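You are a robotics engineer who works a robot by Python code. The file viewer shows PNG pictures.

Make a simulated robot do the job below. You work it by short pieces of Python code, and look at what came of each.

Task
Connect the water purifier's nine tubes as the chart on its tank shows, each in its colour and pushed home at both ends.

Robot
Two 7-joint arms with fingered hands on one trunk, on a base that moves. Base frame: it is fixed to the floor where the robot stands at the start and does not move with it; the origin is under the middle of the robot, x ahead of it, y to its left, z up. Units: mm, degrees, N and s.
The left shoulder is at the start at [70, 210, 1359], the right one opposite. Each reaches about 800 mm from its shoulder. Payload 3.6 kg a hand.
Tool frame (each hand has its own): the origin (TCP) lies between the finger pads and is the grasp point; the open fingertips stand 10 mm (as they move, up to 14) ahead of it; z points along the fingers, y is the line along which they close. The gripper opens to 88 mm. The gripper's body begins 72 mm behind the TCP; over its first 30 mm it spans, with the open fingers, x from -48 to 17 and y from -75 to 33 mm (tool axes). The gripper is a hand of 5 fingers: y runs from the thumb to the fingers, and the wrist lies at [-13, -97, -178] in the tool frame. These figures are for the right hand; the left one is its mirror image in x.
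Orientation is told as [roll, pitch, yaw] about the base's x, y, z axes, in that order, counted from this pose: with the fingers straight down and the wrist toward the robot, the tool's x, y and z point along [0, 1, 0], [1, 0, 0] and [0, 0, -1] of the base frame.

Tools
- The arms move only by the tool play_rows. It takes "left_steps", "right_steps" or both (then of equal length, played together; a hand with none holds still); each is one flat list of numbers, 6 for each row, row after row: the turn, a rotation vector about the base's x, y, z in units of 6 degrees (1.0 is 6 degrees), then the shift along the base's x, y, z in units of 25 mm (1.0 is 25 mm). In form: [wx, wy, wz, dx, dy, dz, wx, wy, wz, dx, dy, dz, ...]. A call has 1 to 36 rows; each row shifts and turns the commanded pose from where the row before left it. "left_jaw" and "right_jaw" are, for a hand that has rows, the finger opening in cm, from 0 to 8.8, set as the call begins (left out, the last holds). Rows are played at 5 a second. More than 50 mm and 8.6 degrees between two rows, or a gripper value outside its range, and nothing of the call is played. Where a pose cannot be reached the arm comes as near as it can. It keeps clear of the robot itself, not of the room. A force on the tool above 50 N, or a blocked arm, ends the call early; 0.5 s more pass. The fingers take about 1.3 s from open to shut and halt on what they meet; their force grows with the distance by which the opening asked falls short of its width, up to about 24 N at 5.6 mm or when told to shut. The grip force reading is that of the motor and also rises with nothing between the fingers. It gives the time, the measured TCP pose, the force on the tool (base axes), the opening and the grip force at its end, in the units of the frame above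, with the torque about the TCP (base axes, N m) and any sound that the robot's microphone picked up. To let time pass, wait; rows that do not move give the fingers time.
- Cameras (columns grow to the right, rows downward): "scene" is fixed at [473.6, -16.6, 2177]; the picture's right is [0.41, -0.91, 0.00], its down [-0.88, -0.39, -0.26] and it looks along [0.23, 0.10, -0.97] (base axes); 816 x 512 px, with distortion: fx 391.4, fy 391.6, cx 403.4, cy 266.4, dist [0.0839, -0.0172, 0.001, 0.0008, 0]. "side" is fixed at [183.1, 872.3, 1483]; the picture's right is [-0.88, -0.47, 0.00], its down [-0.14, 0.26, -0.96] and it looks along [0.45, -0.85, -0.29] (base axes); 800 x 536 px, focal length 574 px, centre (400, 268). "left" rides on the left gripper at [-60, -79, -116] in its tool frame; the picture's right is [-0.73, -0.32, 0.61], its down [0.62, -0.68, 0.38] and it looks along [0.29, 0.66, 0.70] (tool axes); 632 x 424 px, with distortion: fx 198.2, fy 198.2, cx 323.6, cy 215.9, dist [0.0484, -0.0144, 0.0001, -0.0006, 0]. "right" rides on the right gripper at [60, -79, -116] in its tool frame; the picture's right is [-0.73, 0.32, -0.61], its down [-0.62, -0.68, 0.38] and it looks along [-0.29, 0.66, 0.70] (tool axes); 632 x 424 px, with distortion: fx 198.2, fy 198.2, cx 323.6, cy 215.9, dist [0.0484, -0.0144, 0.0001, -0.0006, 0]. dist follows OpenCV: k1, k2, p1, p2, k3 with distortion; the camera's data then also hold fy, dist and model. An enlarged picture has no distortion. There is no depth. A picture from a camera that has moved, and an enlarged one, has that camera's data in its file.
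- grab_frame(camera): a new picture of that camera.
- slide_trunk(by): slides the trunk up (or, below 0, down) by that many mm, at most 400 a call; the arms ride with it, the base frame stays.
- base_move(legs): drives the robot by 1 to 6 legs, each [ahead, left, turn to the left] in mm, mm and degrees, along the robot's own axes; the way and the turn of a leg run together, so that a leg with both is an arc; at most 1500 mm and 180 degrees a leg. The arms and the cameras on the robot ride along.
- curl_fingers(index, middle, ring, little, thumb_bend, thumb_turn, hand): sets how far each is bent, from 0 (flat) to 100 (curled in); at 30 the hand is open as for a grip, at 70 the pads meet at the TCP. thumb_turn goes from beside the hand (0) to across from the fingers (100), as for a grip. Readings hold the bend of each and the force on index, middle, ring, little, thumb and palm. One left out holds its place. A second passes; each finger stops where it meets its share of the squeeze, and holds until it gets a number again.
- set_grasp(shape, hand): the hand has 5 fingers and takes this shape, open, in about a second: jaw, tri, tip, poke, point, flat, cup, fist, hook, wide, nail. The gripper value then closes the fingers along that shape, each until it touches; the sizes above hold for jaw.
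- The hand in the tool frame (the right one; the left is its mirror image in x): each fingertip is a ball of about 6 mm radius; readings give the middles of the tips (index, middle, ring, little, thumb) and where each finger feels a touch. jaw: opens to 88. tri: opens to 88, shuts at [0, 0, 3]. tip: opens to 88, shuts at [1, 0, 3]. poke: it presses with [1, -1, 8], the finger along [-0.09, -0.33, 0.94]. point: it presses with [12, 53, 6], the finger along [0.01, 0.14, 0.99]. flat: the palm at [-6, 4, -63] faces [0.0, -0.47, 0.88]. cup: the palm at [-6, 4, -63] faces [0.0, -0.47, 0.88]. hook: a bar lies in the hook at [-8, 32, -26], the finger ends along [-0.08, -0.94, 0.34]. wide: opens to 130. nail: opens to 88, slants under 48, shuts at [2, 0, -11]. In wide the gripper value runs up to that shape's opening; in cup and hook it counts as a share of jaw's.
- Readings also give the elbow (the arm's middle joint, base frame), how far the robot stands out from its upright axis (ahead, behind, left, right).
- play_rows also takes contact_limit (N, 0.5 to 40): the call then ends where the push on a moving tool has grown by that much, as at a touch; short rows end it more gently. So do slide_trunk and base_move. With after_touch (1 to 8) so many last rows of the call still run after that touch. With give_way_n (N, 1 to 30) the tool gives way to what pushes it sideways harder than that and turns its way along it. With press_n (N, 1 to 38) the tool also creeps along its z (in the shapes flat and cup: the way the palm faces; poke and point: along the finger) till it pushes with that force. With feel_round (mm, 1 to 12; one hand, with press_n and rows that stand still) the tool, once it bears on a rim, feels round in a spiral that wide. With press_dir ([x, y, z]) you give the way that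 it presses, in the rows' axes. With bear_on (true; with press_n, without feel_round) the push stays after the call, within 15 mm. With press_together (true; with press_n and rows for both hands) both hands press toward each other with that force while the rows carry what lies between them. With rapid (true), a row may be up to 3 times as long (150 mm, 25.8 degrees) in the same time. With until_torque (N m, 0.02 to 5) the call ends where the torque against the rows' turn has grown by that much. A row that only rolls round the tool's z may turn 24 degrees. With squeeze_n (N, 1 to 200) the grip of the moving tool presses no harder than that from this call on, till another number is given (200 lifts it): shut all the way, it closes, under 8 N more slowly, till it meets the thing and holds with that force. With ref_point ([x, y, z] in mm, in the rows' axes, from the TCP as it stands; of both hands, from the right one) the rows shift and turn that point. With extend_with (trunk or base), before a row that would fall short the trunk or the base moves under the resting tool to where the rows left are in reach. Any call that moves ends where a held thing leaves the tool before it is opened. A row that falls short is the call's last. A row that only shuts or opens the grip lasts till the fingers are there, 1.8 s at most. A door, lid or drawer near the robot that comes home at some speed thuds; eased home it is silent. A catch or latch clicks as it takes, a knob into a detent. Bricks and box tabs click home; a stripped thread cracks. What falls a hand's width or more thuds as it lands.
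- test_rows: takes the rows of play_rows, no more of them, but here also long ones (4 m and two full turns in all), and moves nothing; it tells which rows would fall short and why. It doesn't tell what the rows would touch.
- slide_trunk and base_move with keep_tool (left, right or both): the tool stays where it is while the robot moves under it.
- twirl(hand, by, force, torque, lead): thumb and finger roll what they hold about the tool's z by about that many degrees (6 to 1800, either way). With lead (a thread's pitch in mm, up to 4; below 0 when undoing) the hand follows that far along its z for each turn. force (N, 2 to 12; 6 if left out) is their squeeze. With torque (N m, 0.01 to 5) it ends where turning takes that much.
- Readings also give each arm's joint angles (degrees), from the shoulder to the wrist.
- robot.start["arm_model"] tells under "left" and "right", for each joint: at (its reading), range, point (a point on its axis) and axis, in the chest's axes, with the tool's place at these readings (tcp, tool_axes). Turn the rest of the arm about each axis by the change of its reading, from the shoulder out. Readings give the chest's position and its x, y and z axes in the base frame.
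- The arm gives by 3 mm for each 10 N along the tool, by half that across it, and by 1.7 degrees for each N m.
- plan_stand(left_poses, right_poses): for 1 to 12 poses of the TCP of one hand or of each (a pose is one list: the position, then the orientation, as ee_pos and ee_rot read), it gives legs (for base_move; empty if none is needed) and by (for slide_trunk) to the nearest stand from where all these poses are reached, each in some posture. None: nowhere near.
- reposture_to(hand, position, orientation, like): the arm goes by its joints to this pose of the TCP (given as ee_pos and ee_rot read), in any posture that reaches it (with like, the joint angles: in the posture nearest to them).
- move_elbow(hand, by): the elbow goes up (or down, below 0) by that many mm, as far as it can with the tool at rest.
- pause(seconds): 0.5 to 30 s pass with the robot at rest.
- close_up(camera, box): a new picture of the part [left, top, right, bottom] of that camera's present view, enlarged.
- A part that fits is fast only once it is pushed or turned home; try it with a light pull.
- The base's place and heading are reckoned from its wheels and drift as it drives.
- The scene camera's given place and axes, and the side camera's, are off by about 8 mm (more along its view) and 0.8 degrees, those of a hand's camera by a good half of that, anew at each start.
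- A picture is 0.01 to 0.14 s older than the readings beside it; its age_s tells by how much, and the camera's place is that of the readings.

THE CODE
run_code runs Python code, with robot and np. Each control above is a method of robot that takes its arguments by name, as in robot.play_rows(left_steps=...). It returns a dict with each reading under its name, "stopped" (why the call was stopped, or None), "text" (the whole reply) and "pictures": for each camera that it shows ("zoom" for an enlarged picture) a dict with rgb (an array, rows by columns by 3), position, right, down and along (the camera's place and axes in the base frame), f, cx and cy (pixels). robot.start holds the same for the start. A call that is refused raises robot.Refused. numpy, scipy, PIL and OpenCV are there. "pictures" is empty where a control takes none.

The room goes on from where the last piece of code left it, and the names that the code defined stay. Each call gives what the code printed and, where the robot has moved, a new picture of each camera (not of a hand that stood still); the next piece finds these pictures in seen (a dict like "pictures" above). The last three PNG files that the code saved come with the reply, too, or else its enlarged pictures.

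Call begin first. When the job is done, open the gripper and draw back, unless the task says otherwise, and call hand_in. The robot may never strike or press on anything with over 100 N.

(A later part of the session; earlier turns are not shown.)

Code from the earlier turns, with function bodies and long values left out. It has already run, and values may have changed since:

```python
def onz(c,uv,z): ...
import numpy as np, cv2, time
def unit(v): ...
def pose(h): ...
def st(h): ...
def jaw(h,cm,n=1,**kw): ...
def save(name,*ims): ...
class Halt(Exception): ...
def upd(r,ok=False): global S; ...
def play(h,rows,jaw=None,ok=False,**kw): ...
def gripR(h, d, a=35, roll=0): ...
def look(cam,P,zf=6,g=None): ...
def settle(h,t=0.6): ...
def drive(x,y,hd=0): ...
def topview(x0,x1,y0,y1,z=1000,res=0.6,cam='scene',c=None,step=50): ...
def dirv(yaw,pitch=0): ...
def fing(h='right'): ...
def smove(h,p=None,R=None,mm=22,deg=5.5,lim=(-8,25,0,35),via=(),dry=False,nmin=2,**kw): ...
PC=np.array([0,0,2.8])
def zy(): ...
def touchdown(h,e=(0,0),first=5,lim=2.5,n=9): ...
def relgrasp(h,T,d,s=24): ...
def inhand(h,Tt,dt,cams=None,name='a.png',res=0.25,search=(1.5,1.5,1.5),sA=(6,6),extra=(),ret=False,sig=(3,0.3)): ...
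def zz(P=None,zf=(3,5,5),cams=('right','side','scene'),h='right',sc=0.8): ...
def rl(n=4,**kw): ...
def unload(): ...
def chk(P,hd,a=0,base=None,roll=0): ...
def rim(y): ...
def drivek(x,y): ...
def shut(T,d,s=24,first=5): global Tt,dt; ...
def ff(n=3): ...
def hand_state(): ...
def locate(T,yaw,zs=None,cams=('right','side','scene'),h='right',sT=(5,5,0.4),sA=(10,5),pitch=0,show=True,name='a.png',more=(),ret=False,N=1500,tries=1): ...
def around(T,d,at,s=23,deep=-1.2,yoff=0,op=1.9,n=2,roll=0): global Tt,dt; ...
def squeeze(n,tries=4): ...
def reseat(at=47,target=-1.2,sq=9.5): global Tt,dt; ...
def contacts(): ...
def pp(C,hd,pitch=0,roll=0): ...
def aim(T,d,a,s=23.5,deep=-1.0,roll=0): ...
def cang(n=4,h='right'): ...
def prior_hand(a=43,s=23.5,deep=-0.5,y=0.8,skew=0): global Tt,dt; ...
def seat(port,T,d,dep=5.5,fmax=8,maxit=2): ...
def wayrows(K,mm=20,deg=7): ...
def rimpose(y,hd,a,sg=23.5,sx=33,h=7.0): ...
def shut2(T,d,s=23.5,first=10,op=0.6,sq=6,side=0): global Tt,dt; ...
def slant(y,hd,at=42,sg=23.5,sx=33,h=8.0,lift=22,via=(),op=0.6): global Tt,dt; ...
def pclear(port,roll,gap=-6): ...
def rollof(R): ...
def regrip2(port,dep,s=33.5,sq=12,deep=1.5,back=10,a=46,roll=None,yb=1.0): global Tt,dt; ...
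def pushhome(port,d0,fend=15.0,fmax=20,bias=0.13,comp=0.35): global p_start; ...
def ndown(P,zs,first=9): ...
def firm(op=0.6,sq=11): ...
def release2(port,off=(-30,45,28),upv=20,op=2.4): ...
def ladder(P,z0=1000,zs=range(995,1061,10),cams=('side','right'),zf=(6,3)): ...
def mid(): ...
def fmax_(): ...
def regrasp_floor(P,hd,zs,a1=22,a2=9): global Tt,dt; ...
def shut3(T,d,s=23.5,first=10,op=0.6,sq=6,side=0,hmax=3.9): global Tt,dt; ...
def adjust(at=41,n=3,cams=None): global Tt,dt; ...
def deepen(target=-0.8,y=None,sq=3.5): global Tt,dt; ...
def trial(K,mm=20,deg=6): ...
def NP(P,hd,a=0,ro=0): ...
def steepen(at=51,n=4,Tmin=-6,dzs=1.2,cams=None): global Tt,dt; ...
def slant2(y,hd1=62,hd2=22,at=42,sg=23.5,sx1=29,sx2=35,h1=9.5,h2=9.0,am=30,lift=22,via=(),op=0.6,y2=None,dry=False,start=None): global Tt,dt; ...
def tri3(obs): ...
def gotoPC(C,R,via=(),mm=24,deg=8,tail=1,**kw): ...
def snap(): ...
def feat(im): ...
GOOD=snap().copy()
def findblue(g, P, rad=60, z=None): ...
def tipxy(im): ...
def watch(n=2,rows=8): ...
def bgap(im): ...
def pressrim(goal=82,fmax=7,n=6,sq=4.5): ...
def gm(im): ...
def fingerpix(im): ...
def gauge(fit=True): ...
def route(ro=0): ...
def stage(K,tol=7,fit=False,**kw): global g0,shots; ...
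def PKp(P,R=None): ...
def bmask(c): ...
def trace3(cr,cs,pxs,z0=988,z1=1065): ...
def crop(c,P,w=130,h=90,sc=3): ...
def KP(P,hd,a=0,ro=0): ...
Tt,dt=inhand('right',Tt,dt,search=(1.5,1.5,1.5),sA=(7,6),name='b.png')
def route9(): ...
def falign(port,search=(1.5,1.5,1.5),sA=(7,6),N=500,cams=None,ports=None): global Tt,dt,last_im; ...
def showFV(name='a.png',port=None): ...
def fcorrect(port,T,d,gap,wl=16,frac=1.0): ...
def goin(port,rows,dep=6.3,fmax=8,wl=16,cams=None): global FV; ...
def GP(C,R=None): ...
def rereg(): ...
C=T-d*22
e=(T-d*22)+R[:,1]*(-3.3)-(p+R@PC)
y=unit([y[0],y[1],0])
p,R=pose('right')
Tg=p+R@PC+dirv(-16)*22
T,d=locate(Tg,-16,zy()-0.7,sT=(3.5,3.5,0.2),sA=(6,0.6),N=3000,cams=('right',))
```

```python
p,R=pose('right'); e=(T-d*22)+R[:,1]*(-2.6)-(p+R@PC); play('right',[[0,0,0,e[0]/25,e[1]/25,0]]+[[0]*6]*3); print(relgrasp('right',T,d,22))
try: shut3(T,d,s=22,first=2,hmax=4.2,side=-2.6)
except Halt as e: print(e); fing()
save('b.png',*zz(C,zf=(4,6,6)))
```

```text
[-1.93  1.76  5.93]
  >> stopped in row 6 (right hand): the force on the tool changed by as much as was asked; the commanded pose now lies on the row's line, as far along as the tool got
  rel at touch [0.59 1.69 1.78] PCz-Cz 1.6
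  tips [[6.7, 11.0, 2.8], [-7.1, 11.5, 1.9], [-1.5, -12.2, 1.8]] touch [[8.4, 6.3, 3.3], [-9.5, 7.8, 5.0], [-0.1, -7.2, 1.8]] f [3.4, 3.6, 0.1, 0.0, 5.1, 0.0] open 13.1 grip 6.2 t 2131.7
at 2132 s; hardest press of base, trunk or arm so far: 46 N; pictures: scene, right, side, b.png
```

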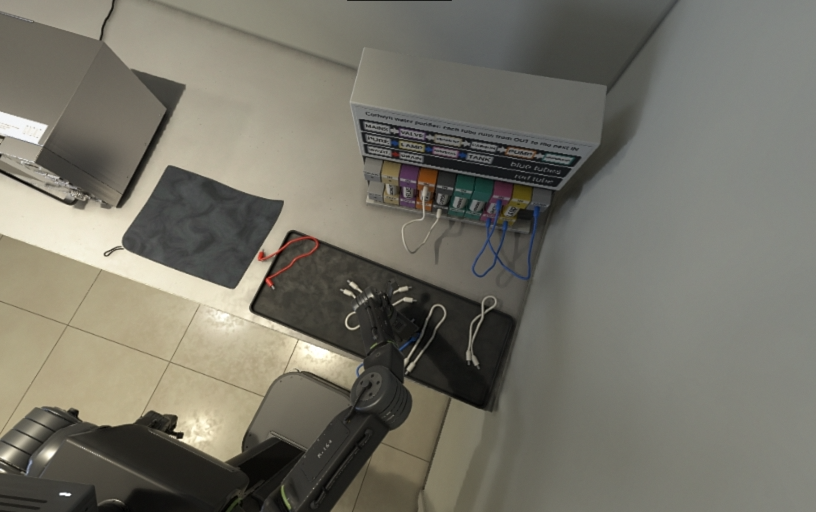

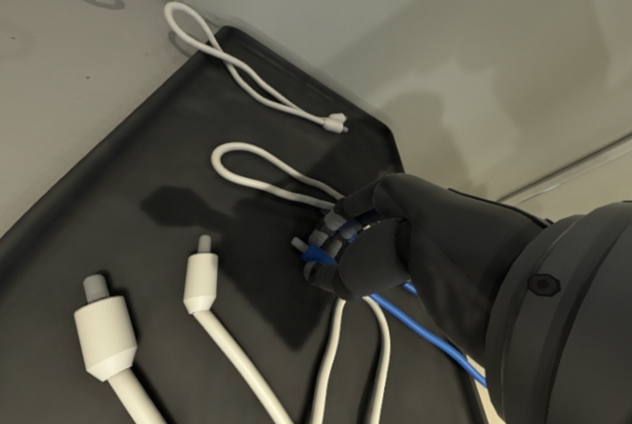

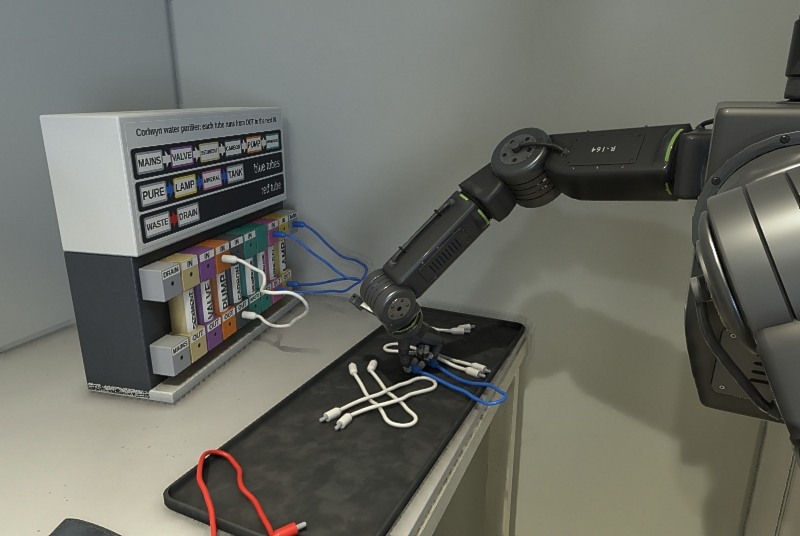

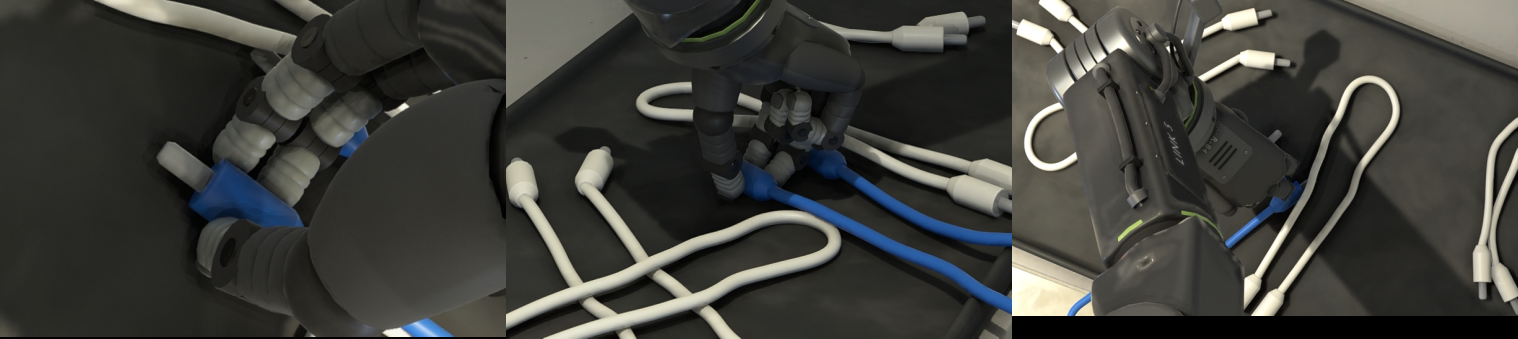

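```python
p,R=pose('right'); prior_hand(9,22,1.0,0.8)
ys,hd=0,8
p1,R1,_=rimpose(ys,hd,9,22.5,31,9.4); p2,R2,_=rimpose(ys,hd,46,22.5,31,9.4)
t=trial([(p,R),(p+[0,0,30],R),(p1+[0,0,15],R1),(p1,R1),(p2,R2)]); print(t)
if 'every row' in t[1]:
    slant(ys,hd,h=1016.4-rim(ys)[2],sx=31,sg=22.5,at=46,lift=30,via=[(p1+[-30,0,22],R1)])
    rl(srch=9); r=gauge(False); prior_hand(42,22,-0.3,1.5)
    Tt,dt=inhand('right',Tt,dt,search=(2,2,1.5),sA=(10,8)); contacts(); p,R=pose('right'); print(p+R@PC)
    save('b.png',r[2],GOOD)
```

```text
(18, 'right hand would fall short: row 11 (row 11: the arm is stretched; short by 14.0 mm and 0.0 degrees; another p')
at 2132 s; hardest press of base, trunk or arm so far: 46 N; pictures: scene, side
```

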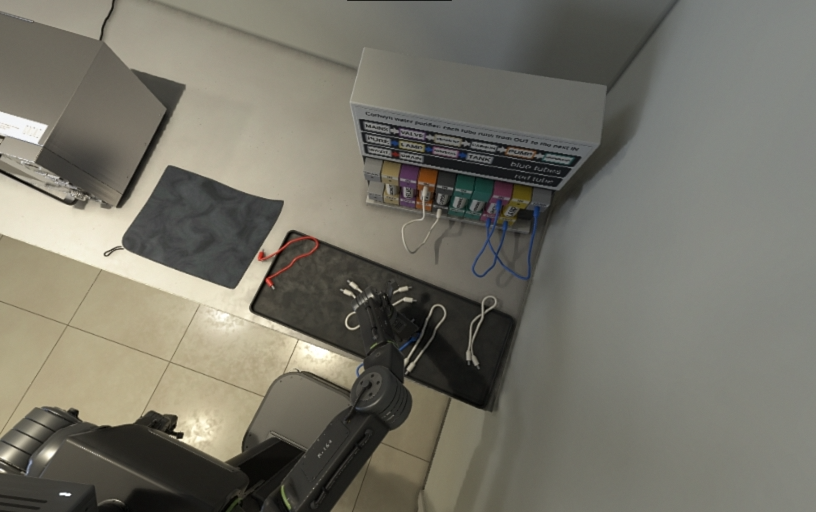

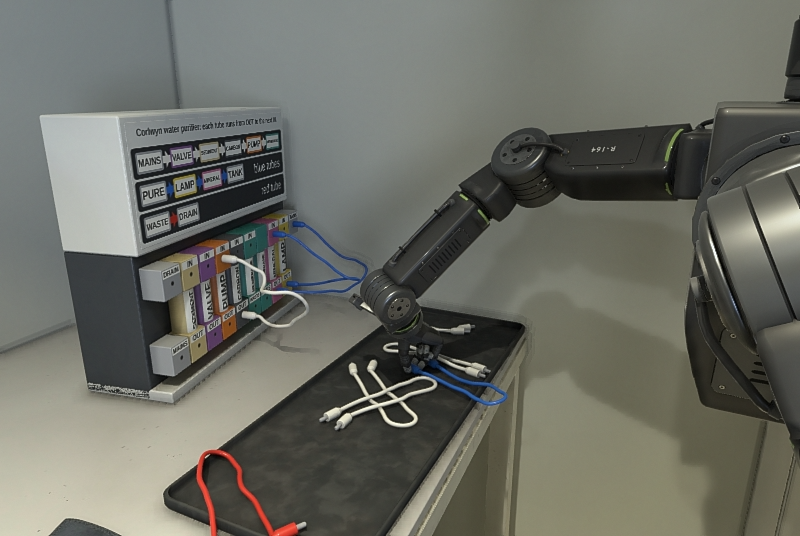

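```python
p,R=pose('right'); R1=gripR('right',dirv(5),10,0)
play('right',wayrows([(p,R),(p+[0,0,18],R),(p+[0,-3,34],R1)],mm=10,deg=5)); print(ff())
drive(188,293,-0.7); print(ff()); rereg(); st('right')
p,R=pose('right'); prior_hand(9,22,1.0,0.8); Tt,dt=inhand('right',Tt,dt,search=(2,1.5,1.5),sA=(8,8)); contacts()
save('b.png',*zz((640,0,1010),zf=(1.2,4,4)))
```

```text
I 3.0 M 1.7 T 4.7 o 12.8
base [184.0, 293.1, -0.8]
I 2.7 M 1.3 T 4.0 o 12.7
reloc: too few holes 0
  rl: no ports in view
right t 2135.9 p [733.0, 10.5, 1037.1] rot [9.9, 0.3, -85.1] F [-0.3, -0.4, 0.5] M [0.0, -0.02, -0.03] open 12.7 grip 5.6 
   q [98.0, 28.2, -139.4, 89.3, 68.7, -72.1, 158.9] elbow [534.3, -46.6, 1413.9]
fit T [ 755.77    4.52 1032.88] d [ 0.97 -0.22  0.04] yaw -12.8 pitch 2.4 ['right 5/8/77', 'side 22/30/67', 'scene 0/0/75']
  in hand: tip [21.12  7.93  7.93] a 7.2 skew 17.7 s 23.0 y 0.9 deep -2.4
  tips: I s13.3 y7.5 up3.3 r8.2 ang24 | M s26.2 y10.8 up2.2 r11.1 ang11 | R s51.2 y4.1 up57.1 r57.2 ang86 | L s60.4 y5.8 up59.8 r60.1 ang84 | T s26.3 y-11.9 up2.6 r12.2 ang12
  touch: s12.7 y3.4 up2.6 ang37 | s27.8 y6.3 up-0.1 ang-0 | s24.4 y-7.6 up0.9 ang7
at 2139 s; hardest press of base, trunk or arm so far: 46 N; pictures: scene, right, left, side, a.png, b.png
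```

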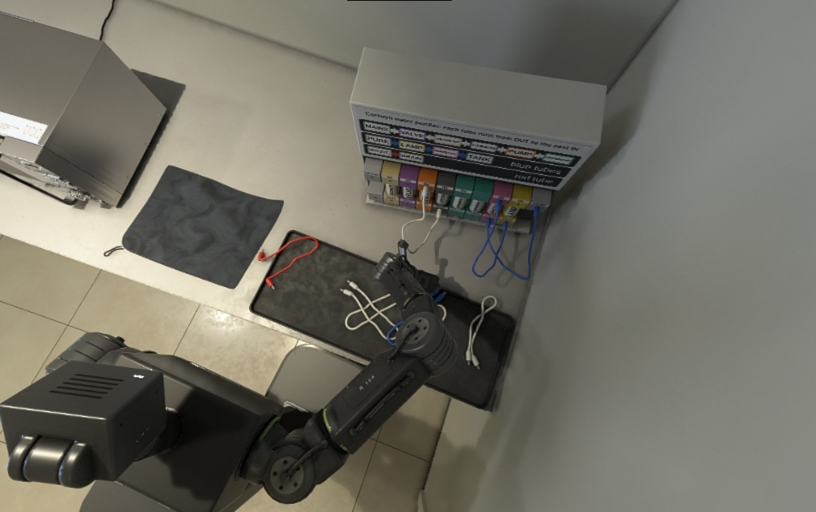

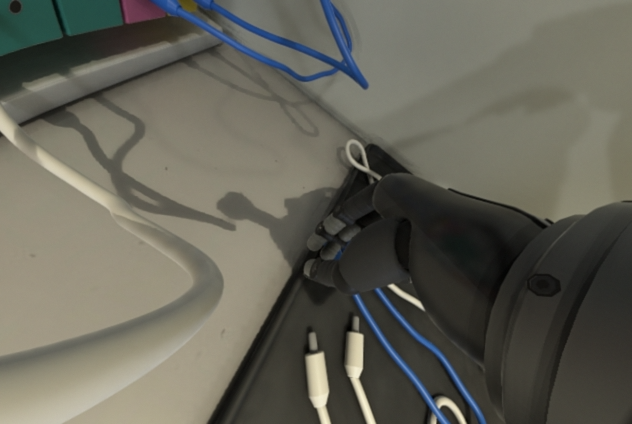

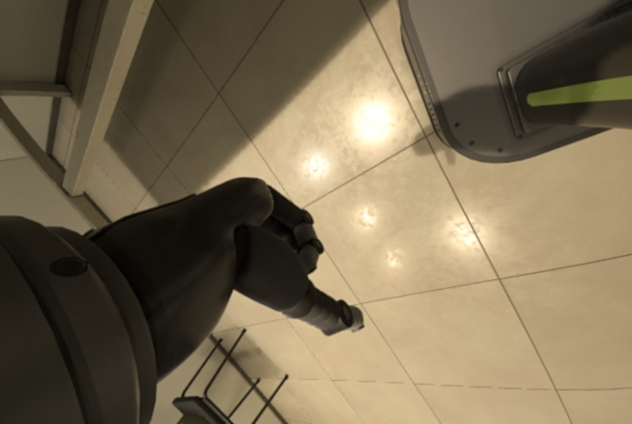

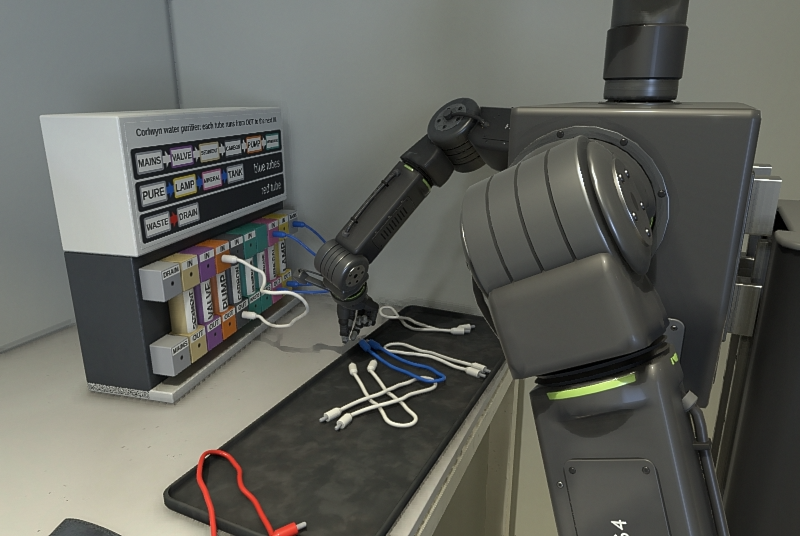

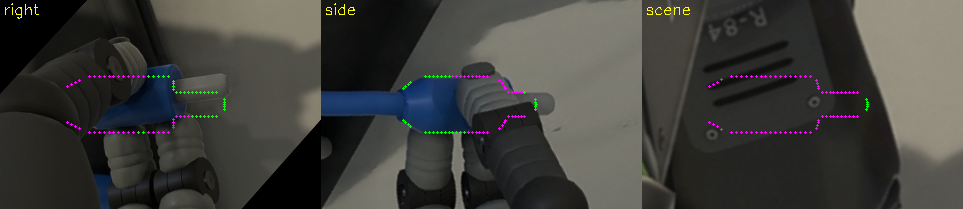

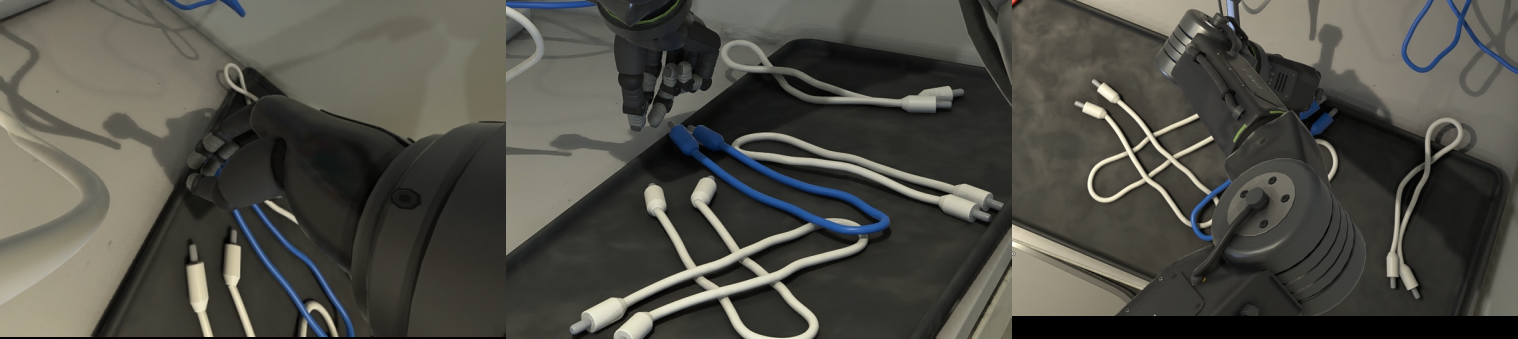

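```python
jaw('right',2.0,2)
smove('right',*GP((735,10,1110),gripR('right',dirv(40),15,0)),contact_limit=4,ok=True); rereg(); st('right')
c=look('side',(700,-15,1005),6); save('a.png',c); 
save('b.png',topview(500,780,-130,110,z=1003,res=0.35,step=20),look('right',(710,-15,1005),3))
```

```text
reloc [('T8', 0.98), ('B3', 0.98), ('B5', 0.96), ('B6', 0.97)] change [ 0.05  1.18 -0.84 -0.24] rms 0.02
reloc [('B3', 0.99), ('B5', 0.96), ('B6', 0.97)] change [-0.16  0.01  0.08  0.02] rms 0.01
right t 2144.3 p [733.7, 9.6, 1113.1] rot [15.0, 0.0, -50.1] F [-0.2, 0.6, 1.1] M [-0.03, -0.01, -0.04] open 17.5 grip 0.0 
   q [101.2, 52.7, -126.0, 109.9, 43.5, -66.9, 130.0] elbow [455.6, -144.5, 1418.5]
at 2144 s; hardest press of base, trunk or arm so far: 46 N; pictures: scene, right, side, a.png, b.png
```

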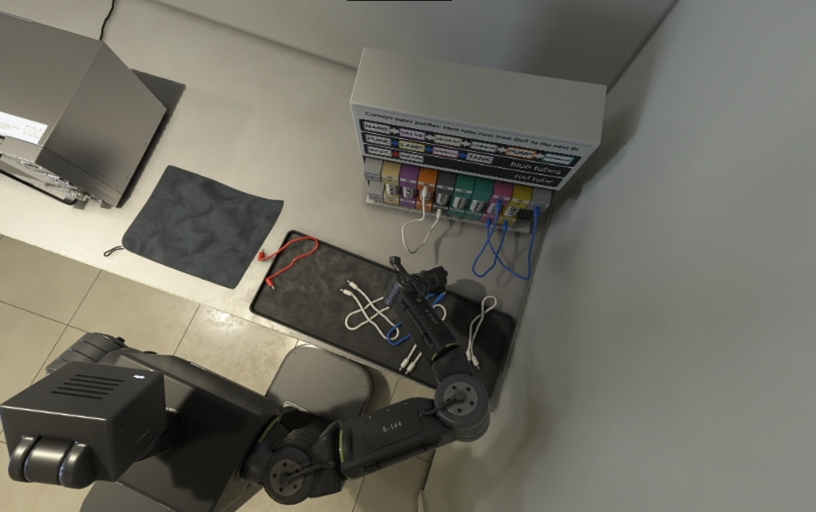

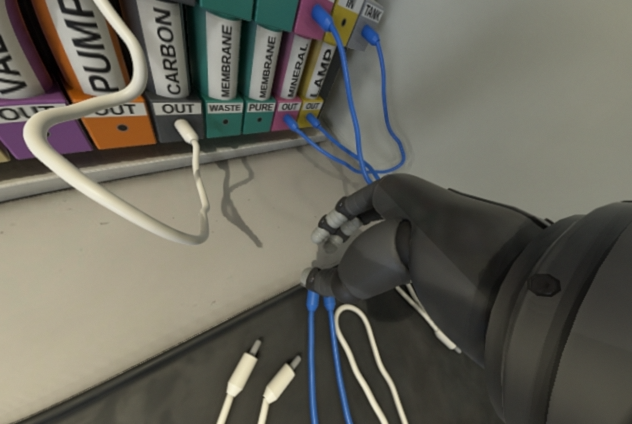

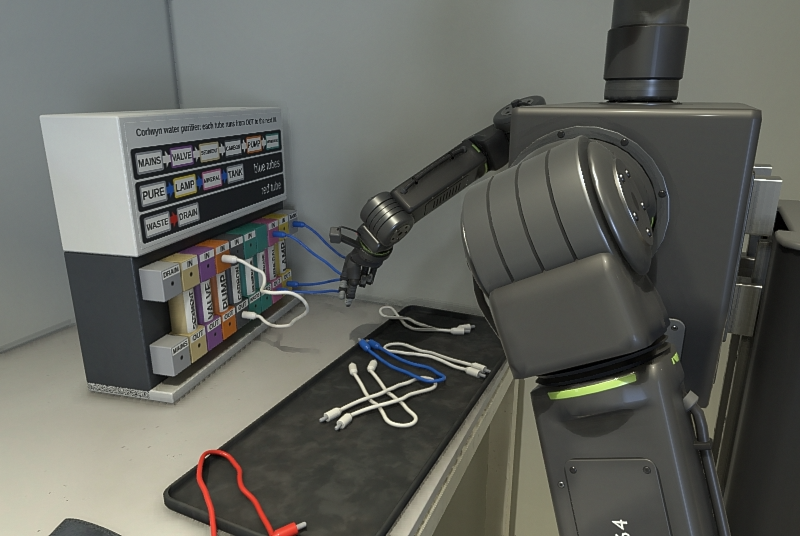

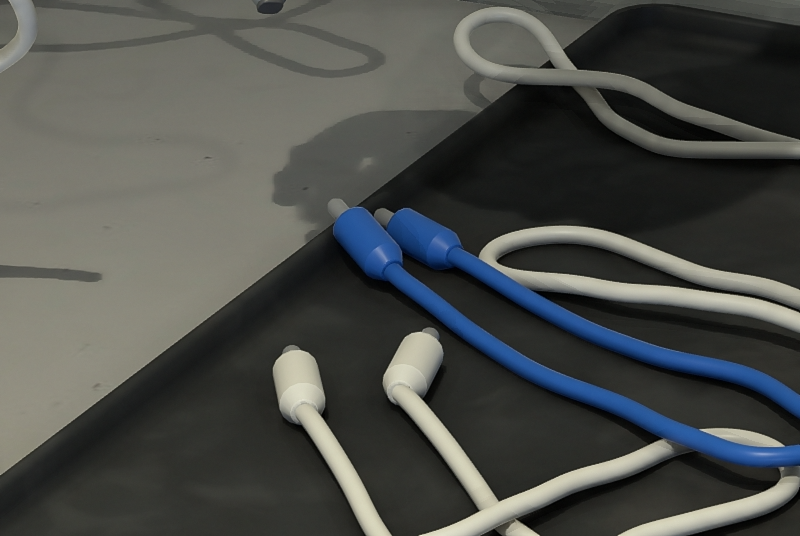

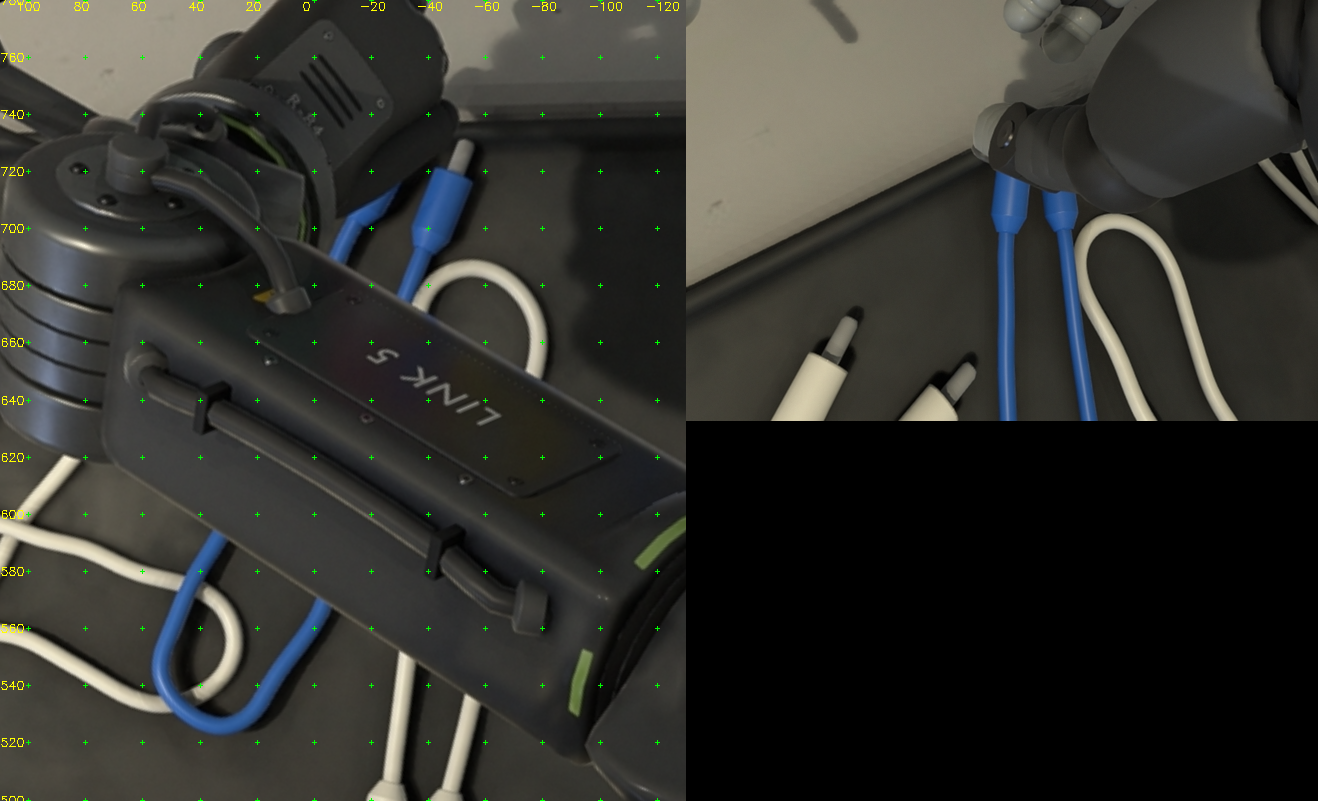

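```python
smove('right',*GP((735,-70,1100),gripR('right',dirv(45),15,0)),contact_limit=4,ok=True); rl(srch=9)
t0=onz(c,(333,203),1015); b0=onz(c,(392,270),1003); print(t0,b0)
T,d=locate((740,-35,1014),-30,None,sT=(6,6,3),sA=(8,8),pitch=17,N=6000)
C=T-d*22; print(C, rim(C[1]))
for hd,a in ((-25,10),(-20,25),(-20,40),(-10,40),(-10,25)): print(a,end=' '); chk(np.round(C).tolist(),hd,a)
```

```text
reloc [('B5', 0.96), ('B6', 0.96)] change [-0.77  0.38 -1.33  0.  ] rms 0.02
[ 733.96  -30.21 1015.  ] [ 703.52  -16.24 1003.  ]
fit T [ 736.35  -35.08 1010.74] d [ 0.84 -0.5   0.2 ] yaw -31.0 pitch 11.7 ['right 77/77/77', 'side 49/50/57', 'scene 0/0/77']
[ 717.87  -24.   1006.26] [ 731.76  -24.   1005.99]
10 [718.0, -24.0, 1006.0] -25 None [([91, 24, -140, 73, 87, -77, 170], [539, -29, 1381], 2), ([91, 24, -140, 73, -93, 77, -10], [539, -29, 1381], 4)]
25 [718.0, -24.0, 1006.0] -20 None [([93, 25, -144, 85, 69, -74, -170], [538, -34, 1388], 2), ([91, 27, -140, 85, -113, 77, 9], [534, -43, 1380], 4)]
40 [718.0, -24.0, 1006.0] -20 None [([89, 25, -144, 90, 55, -80, -151], [537, -33, 1370], 1), ([89, 25, -144, 90, -125, 80, 29], [537, -33, 1370], 1)]
40 [718.0, -24.0, 1006.0] -10 None [([89, 30, -143, 95, 43, -79, -154], [525, -59, 1369], 2), ([89, 30, -143, 95, -137, 79, 26], [525, -59, 1369], 2)]
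25 [718.0, -24.0, 1006.0] -10 None [([94, 27, -146, 91, 61, -71, -172], [532, -47, 1395], 0), ([90, 32, -138, 91, -124, 76, 5], [522, -65, 1378], 5)]
at 2149 s; hardest press of base, trunk or arm so far: 46 N; pictures: scene, right, side, a.png
```

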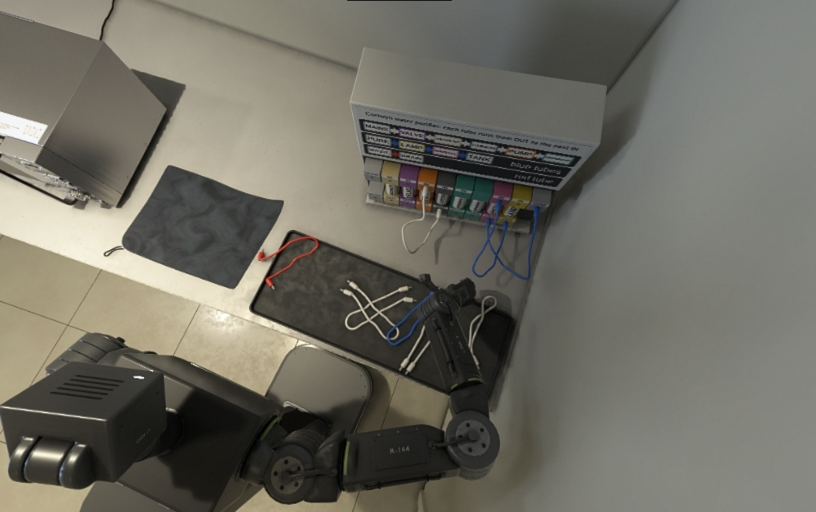

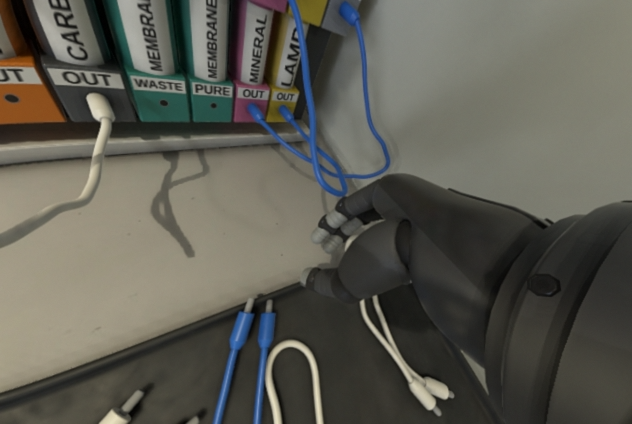

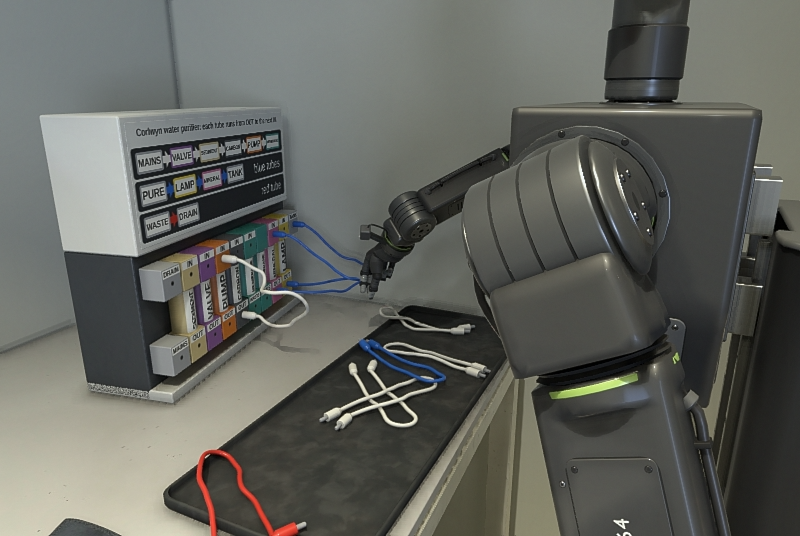

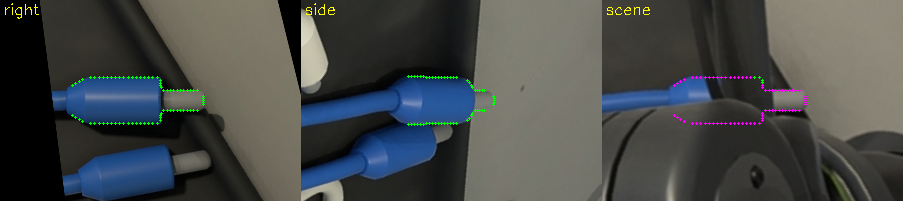

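```python
p,R=pose('right'); C=T-d*24.5
for hd0,a0 in ((-22,12),(-20,16),(-16,16)):
    Rh=gripR('right',dirv(hd0),a0,-1); K0=[(p,R),GP((725,-30,1060),gripR('right',dirv(5),12,0)),GP(C+[0,0,20],Rh),GP(C,Rh)]
    print(hd0,a0,trial(K0))
Rh=gripR('right',dirv(-20),12,-1); K0=[(p,R),GP((725,-30,1060),gripR('right',dirv(5),12,0)),GP(C+[0,0,20],Rh),GP(C,Rh)]
for ys,hd in ((50,10),(80,20),(120,30),(150,40)):
    p1,R1,_=rimpose(ys,hd,5,24,31,9.4); p2,R2,_=rimpose(ys,hd,46,24,31,9.4)
    print(ys,hd,trial(K0+[(p1+[0,0,12],R1),(p1,R1),(p2,R2)],mm=30,deg=7))
```

```text
-22 12 (13, 'every row is in reach')
-20 16 (13, 'right hand would fall short: row 12 (row 12: joint 6, 7 at its end (1 is at the shoulder); short by 8.0 mm and')
-16 16 (12, 'right hand would fall short: row 11 (row 11: joint 6, 7 at its end (1 is at the shoulder); short by 5.0 mm and')
50 10 (23, 'right hand would fall short: row 21, 22, 23 (row 21: joint 6, 7 at its end (1 is at the shoulder); short by 2.')
80 20 (24, 'every row is in reach')
120 30 (26, 'every row is in reach')
150 40 (27, 'every row is in reach')
at 2149 s; hardest press of base, trunk or arm so far: 46 N; pictures: scene, side
```

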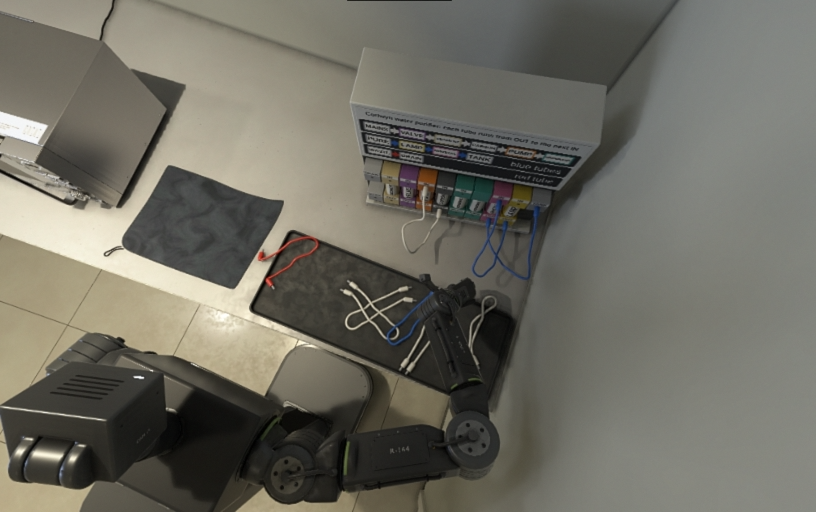

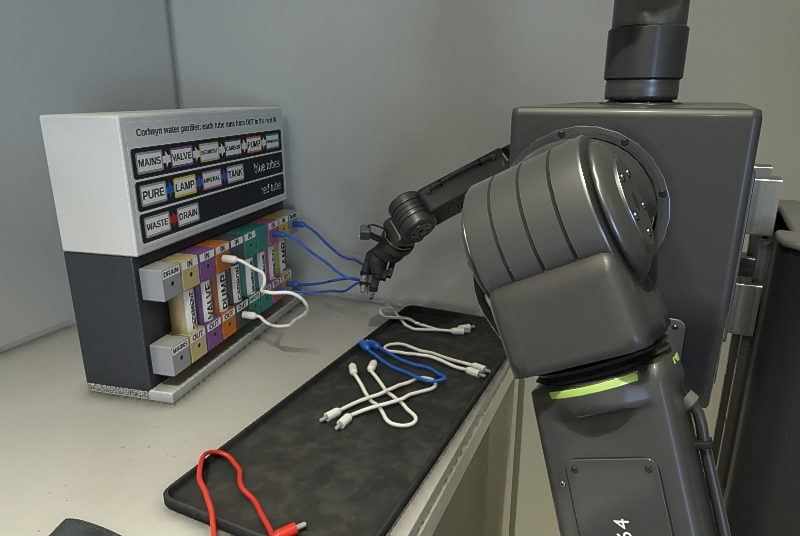

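```python
jaw('right',2.1,2)
Rh=gripR('right',dirv(-22),12,-1)
smove('right',*GP(C+[0,0,17],Rh),via=[GP((725,-30,1060),gripR('right',dirv(5),12,0)),GP(C+[0,0,28],Rh)],contact_limit=4,ok=True); settle('right',0.5); st('right')
T1,d1=locate(T,-31,None,sT=(1.5,1.5,0.6),sA=(1.5,1.5),pitch=11.7,N=1500,cams=('right','side')); print(T1-T,relgrasp('right',T1,d1,24.5))
```

```text
off target by 3.7 mm 0.5 deg [3.45 0.68 1.01]
right t 2155.2 p [718.8, -22.0, 1026.6] rot [12.3, -0.8, -111.7] F [-0.3, 0.0, 0.3] M [0.01, 0.0, 0.01] open 20.5 grip 0.1 
   q [93.2, 28.1, -136.1, 80.2, 79.5, -80.5, 172.1] elbow [535.1, -46.3, 1392.1]
fit T [ 736.44  -36.8  1010.25] d [ 0.82 -0.52  0.21] yaw -32.4 pitch 12.2 ['right 42/54/77', 'side 39/46/57']
[ 0.09 -1.73 -0.49] [-6.22  2.48 17.9 ]
at 2155 s; hardest press of base, trunk or arm so far: 46 N; pictures: scene, right, side, a.png
```

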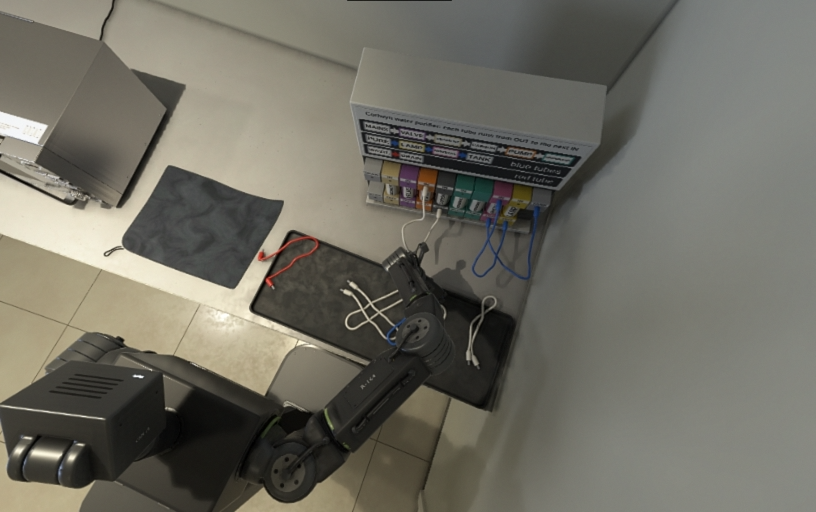

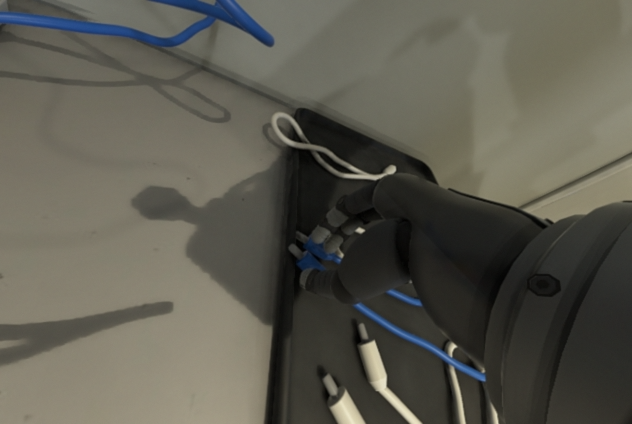

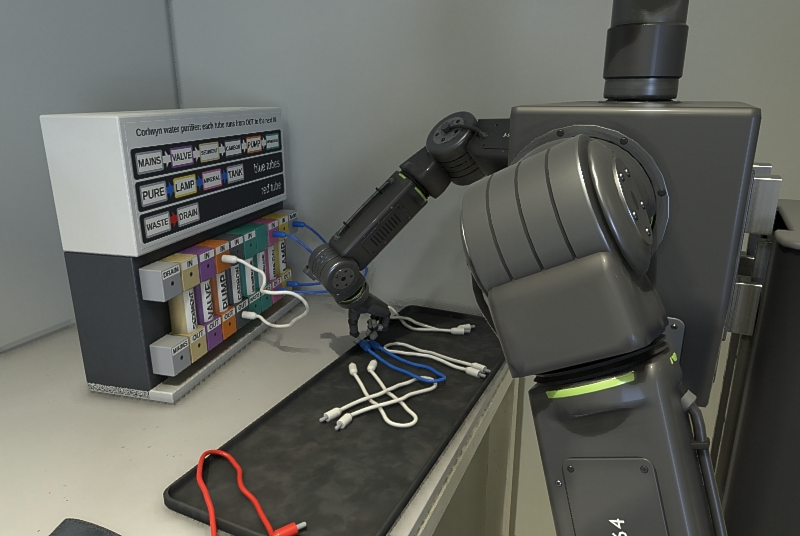

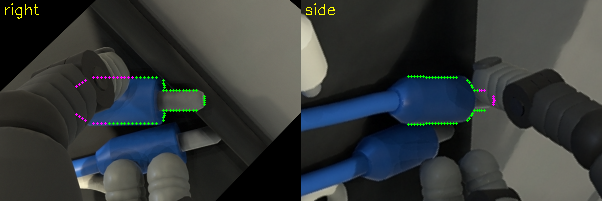

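```python
smove('right',*GP((735,-45,1055),gripR('right',dirv(25),8,0)),via=[GP(C+[2,0,32],gripR('right',dirv(-15),8,0))],contact_limit=4,ok=True)
upd(robot.set_grasp(shape='poke',hand='right')); KBc=np.array([0.6,3.4,3.5])
def KB(P,hd,a=0,ro=0): R=gripR('right',dirv(hd),a,ro); return np.array(P,float)-R@KBc,R
smove('right',*KB((737,-50,1013),30,5),via=[KB((737,-52,1030),30,5)],mm=12,contact_limit=2.5,ok=True); settle('right',0.5); p,R=pose('right'); print(p+R@KBc)
im=zz((730,-35,1008),zf=(4,6,6))
e=np.array([737,-50,1012.5])-(p+R@KBc)
play('right',[[0,0,0,*(e/25)]]+[[0,0,0,-0.1/25,10/25,0]]*6+[[0]*6],contact_limit=3,ok=True); p,R=pose('right'); print(p+R@KBc)
save('a.png',*im); save('b.png',*zz((720,0,1008),zf=(3,6,6)))
```

```text
[ 737.57  -48.99 1011.96]
  >> stopped in row 8 (right hand): the force on the tool changed by as much as was asked; the commanded pose now lies on the row's line, as far along as the tool got
[ 737.37    7.91 1011.55]
at 2166 s; hardest press of base, trunk or arm so far: 46 N; pictures: scene, right, side, a.png, b.png
```

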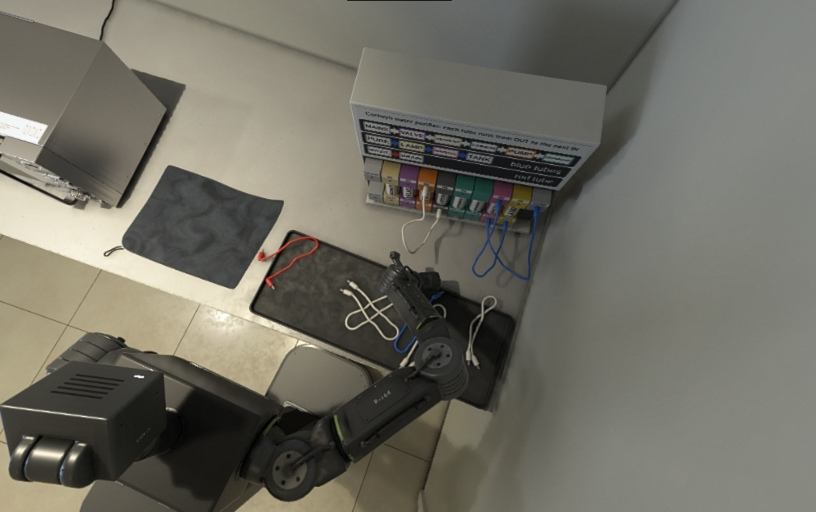

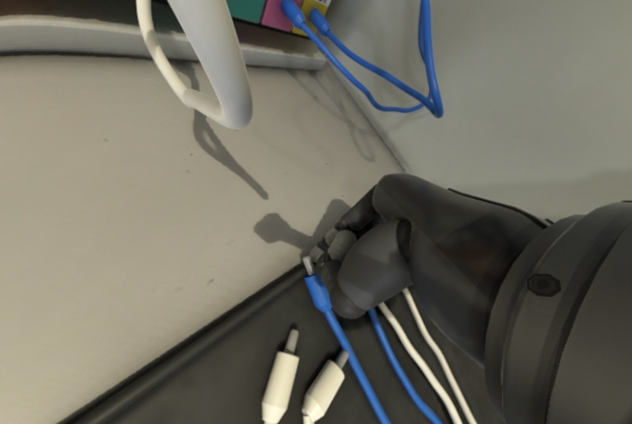

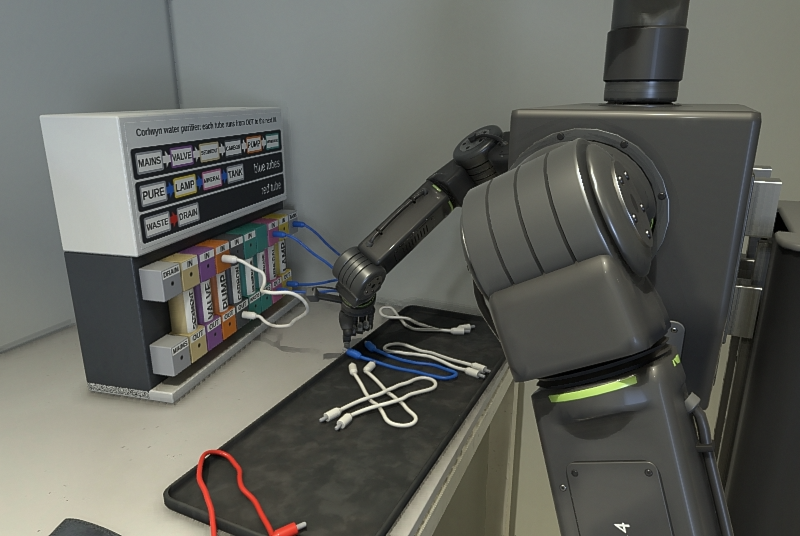

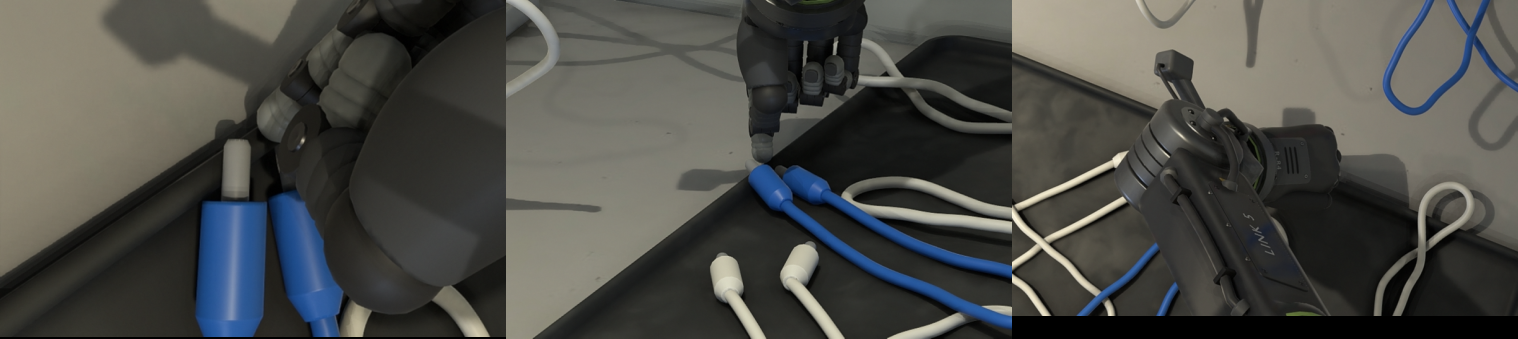

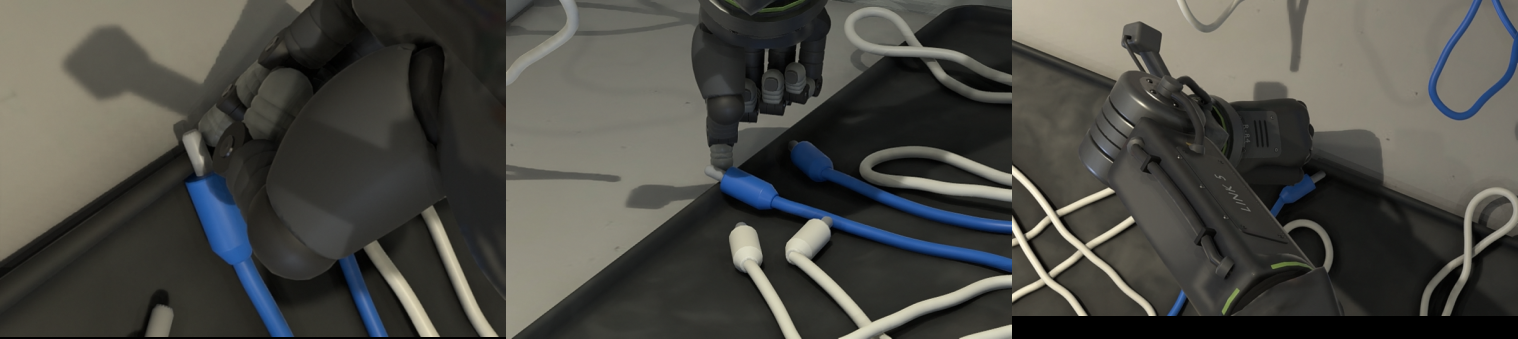

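```python
play('right',[[0,0,0,0,-4/25,3/25],[0,0,0,0,-6/25,12/25]],contact_limit=3,ok=True)
smove('right',*GP((730,-15,1085),gripR('right',dirv(40),15,0)),contact_limit=4,ok=True); upd(robot.set_grasp(shape='tri',hand='right')); jaw('right',2.1,4); rl(srch=9)
T,d=locate((738,16,1010),3,None,sT=(4,5,2),sA=(8,5),pitch=12,N=5000); C=T-d*22; print(C,rim(C[1]))
for hd,a in ((3,15),(3,22),(8,25)):
    Rh=gripR('right',dirv(hd),a,-1); print(hd,a,trial([pose('right'),GP(C+[0,0,25],Rh),GP(C,Rh)]))
```

```text
reloc [('B3', 0.98), ('B5', 0.95), ('B6', 0.96)] change [ 1.   -0.18  1.22  0.03] rms 0.02
fit T [ 740.38   18.71 1012.78] d [ 0.98 -0.03  0.21] yaw -1.4 pitch 12.4 ['right 72/77/77', 'side 63/63/71', 'scene 0/0/77']
[ 718.9    19.25 1008.05] [ 731.79   19.24 1007.21]
3 15 (9, 'every row is in reach')
3 22 (9, 'right hand would fall short: row 7 (row 7: joint 6, 7 at its end (1 is at the shoulder); short by 4.0 mm and 2')
8 25 (8, 'every row is in reach')
at 2174 s; hardest press of base, trunk or arm so far: 46 N; pictures: scene, right, side, a.png
```

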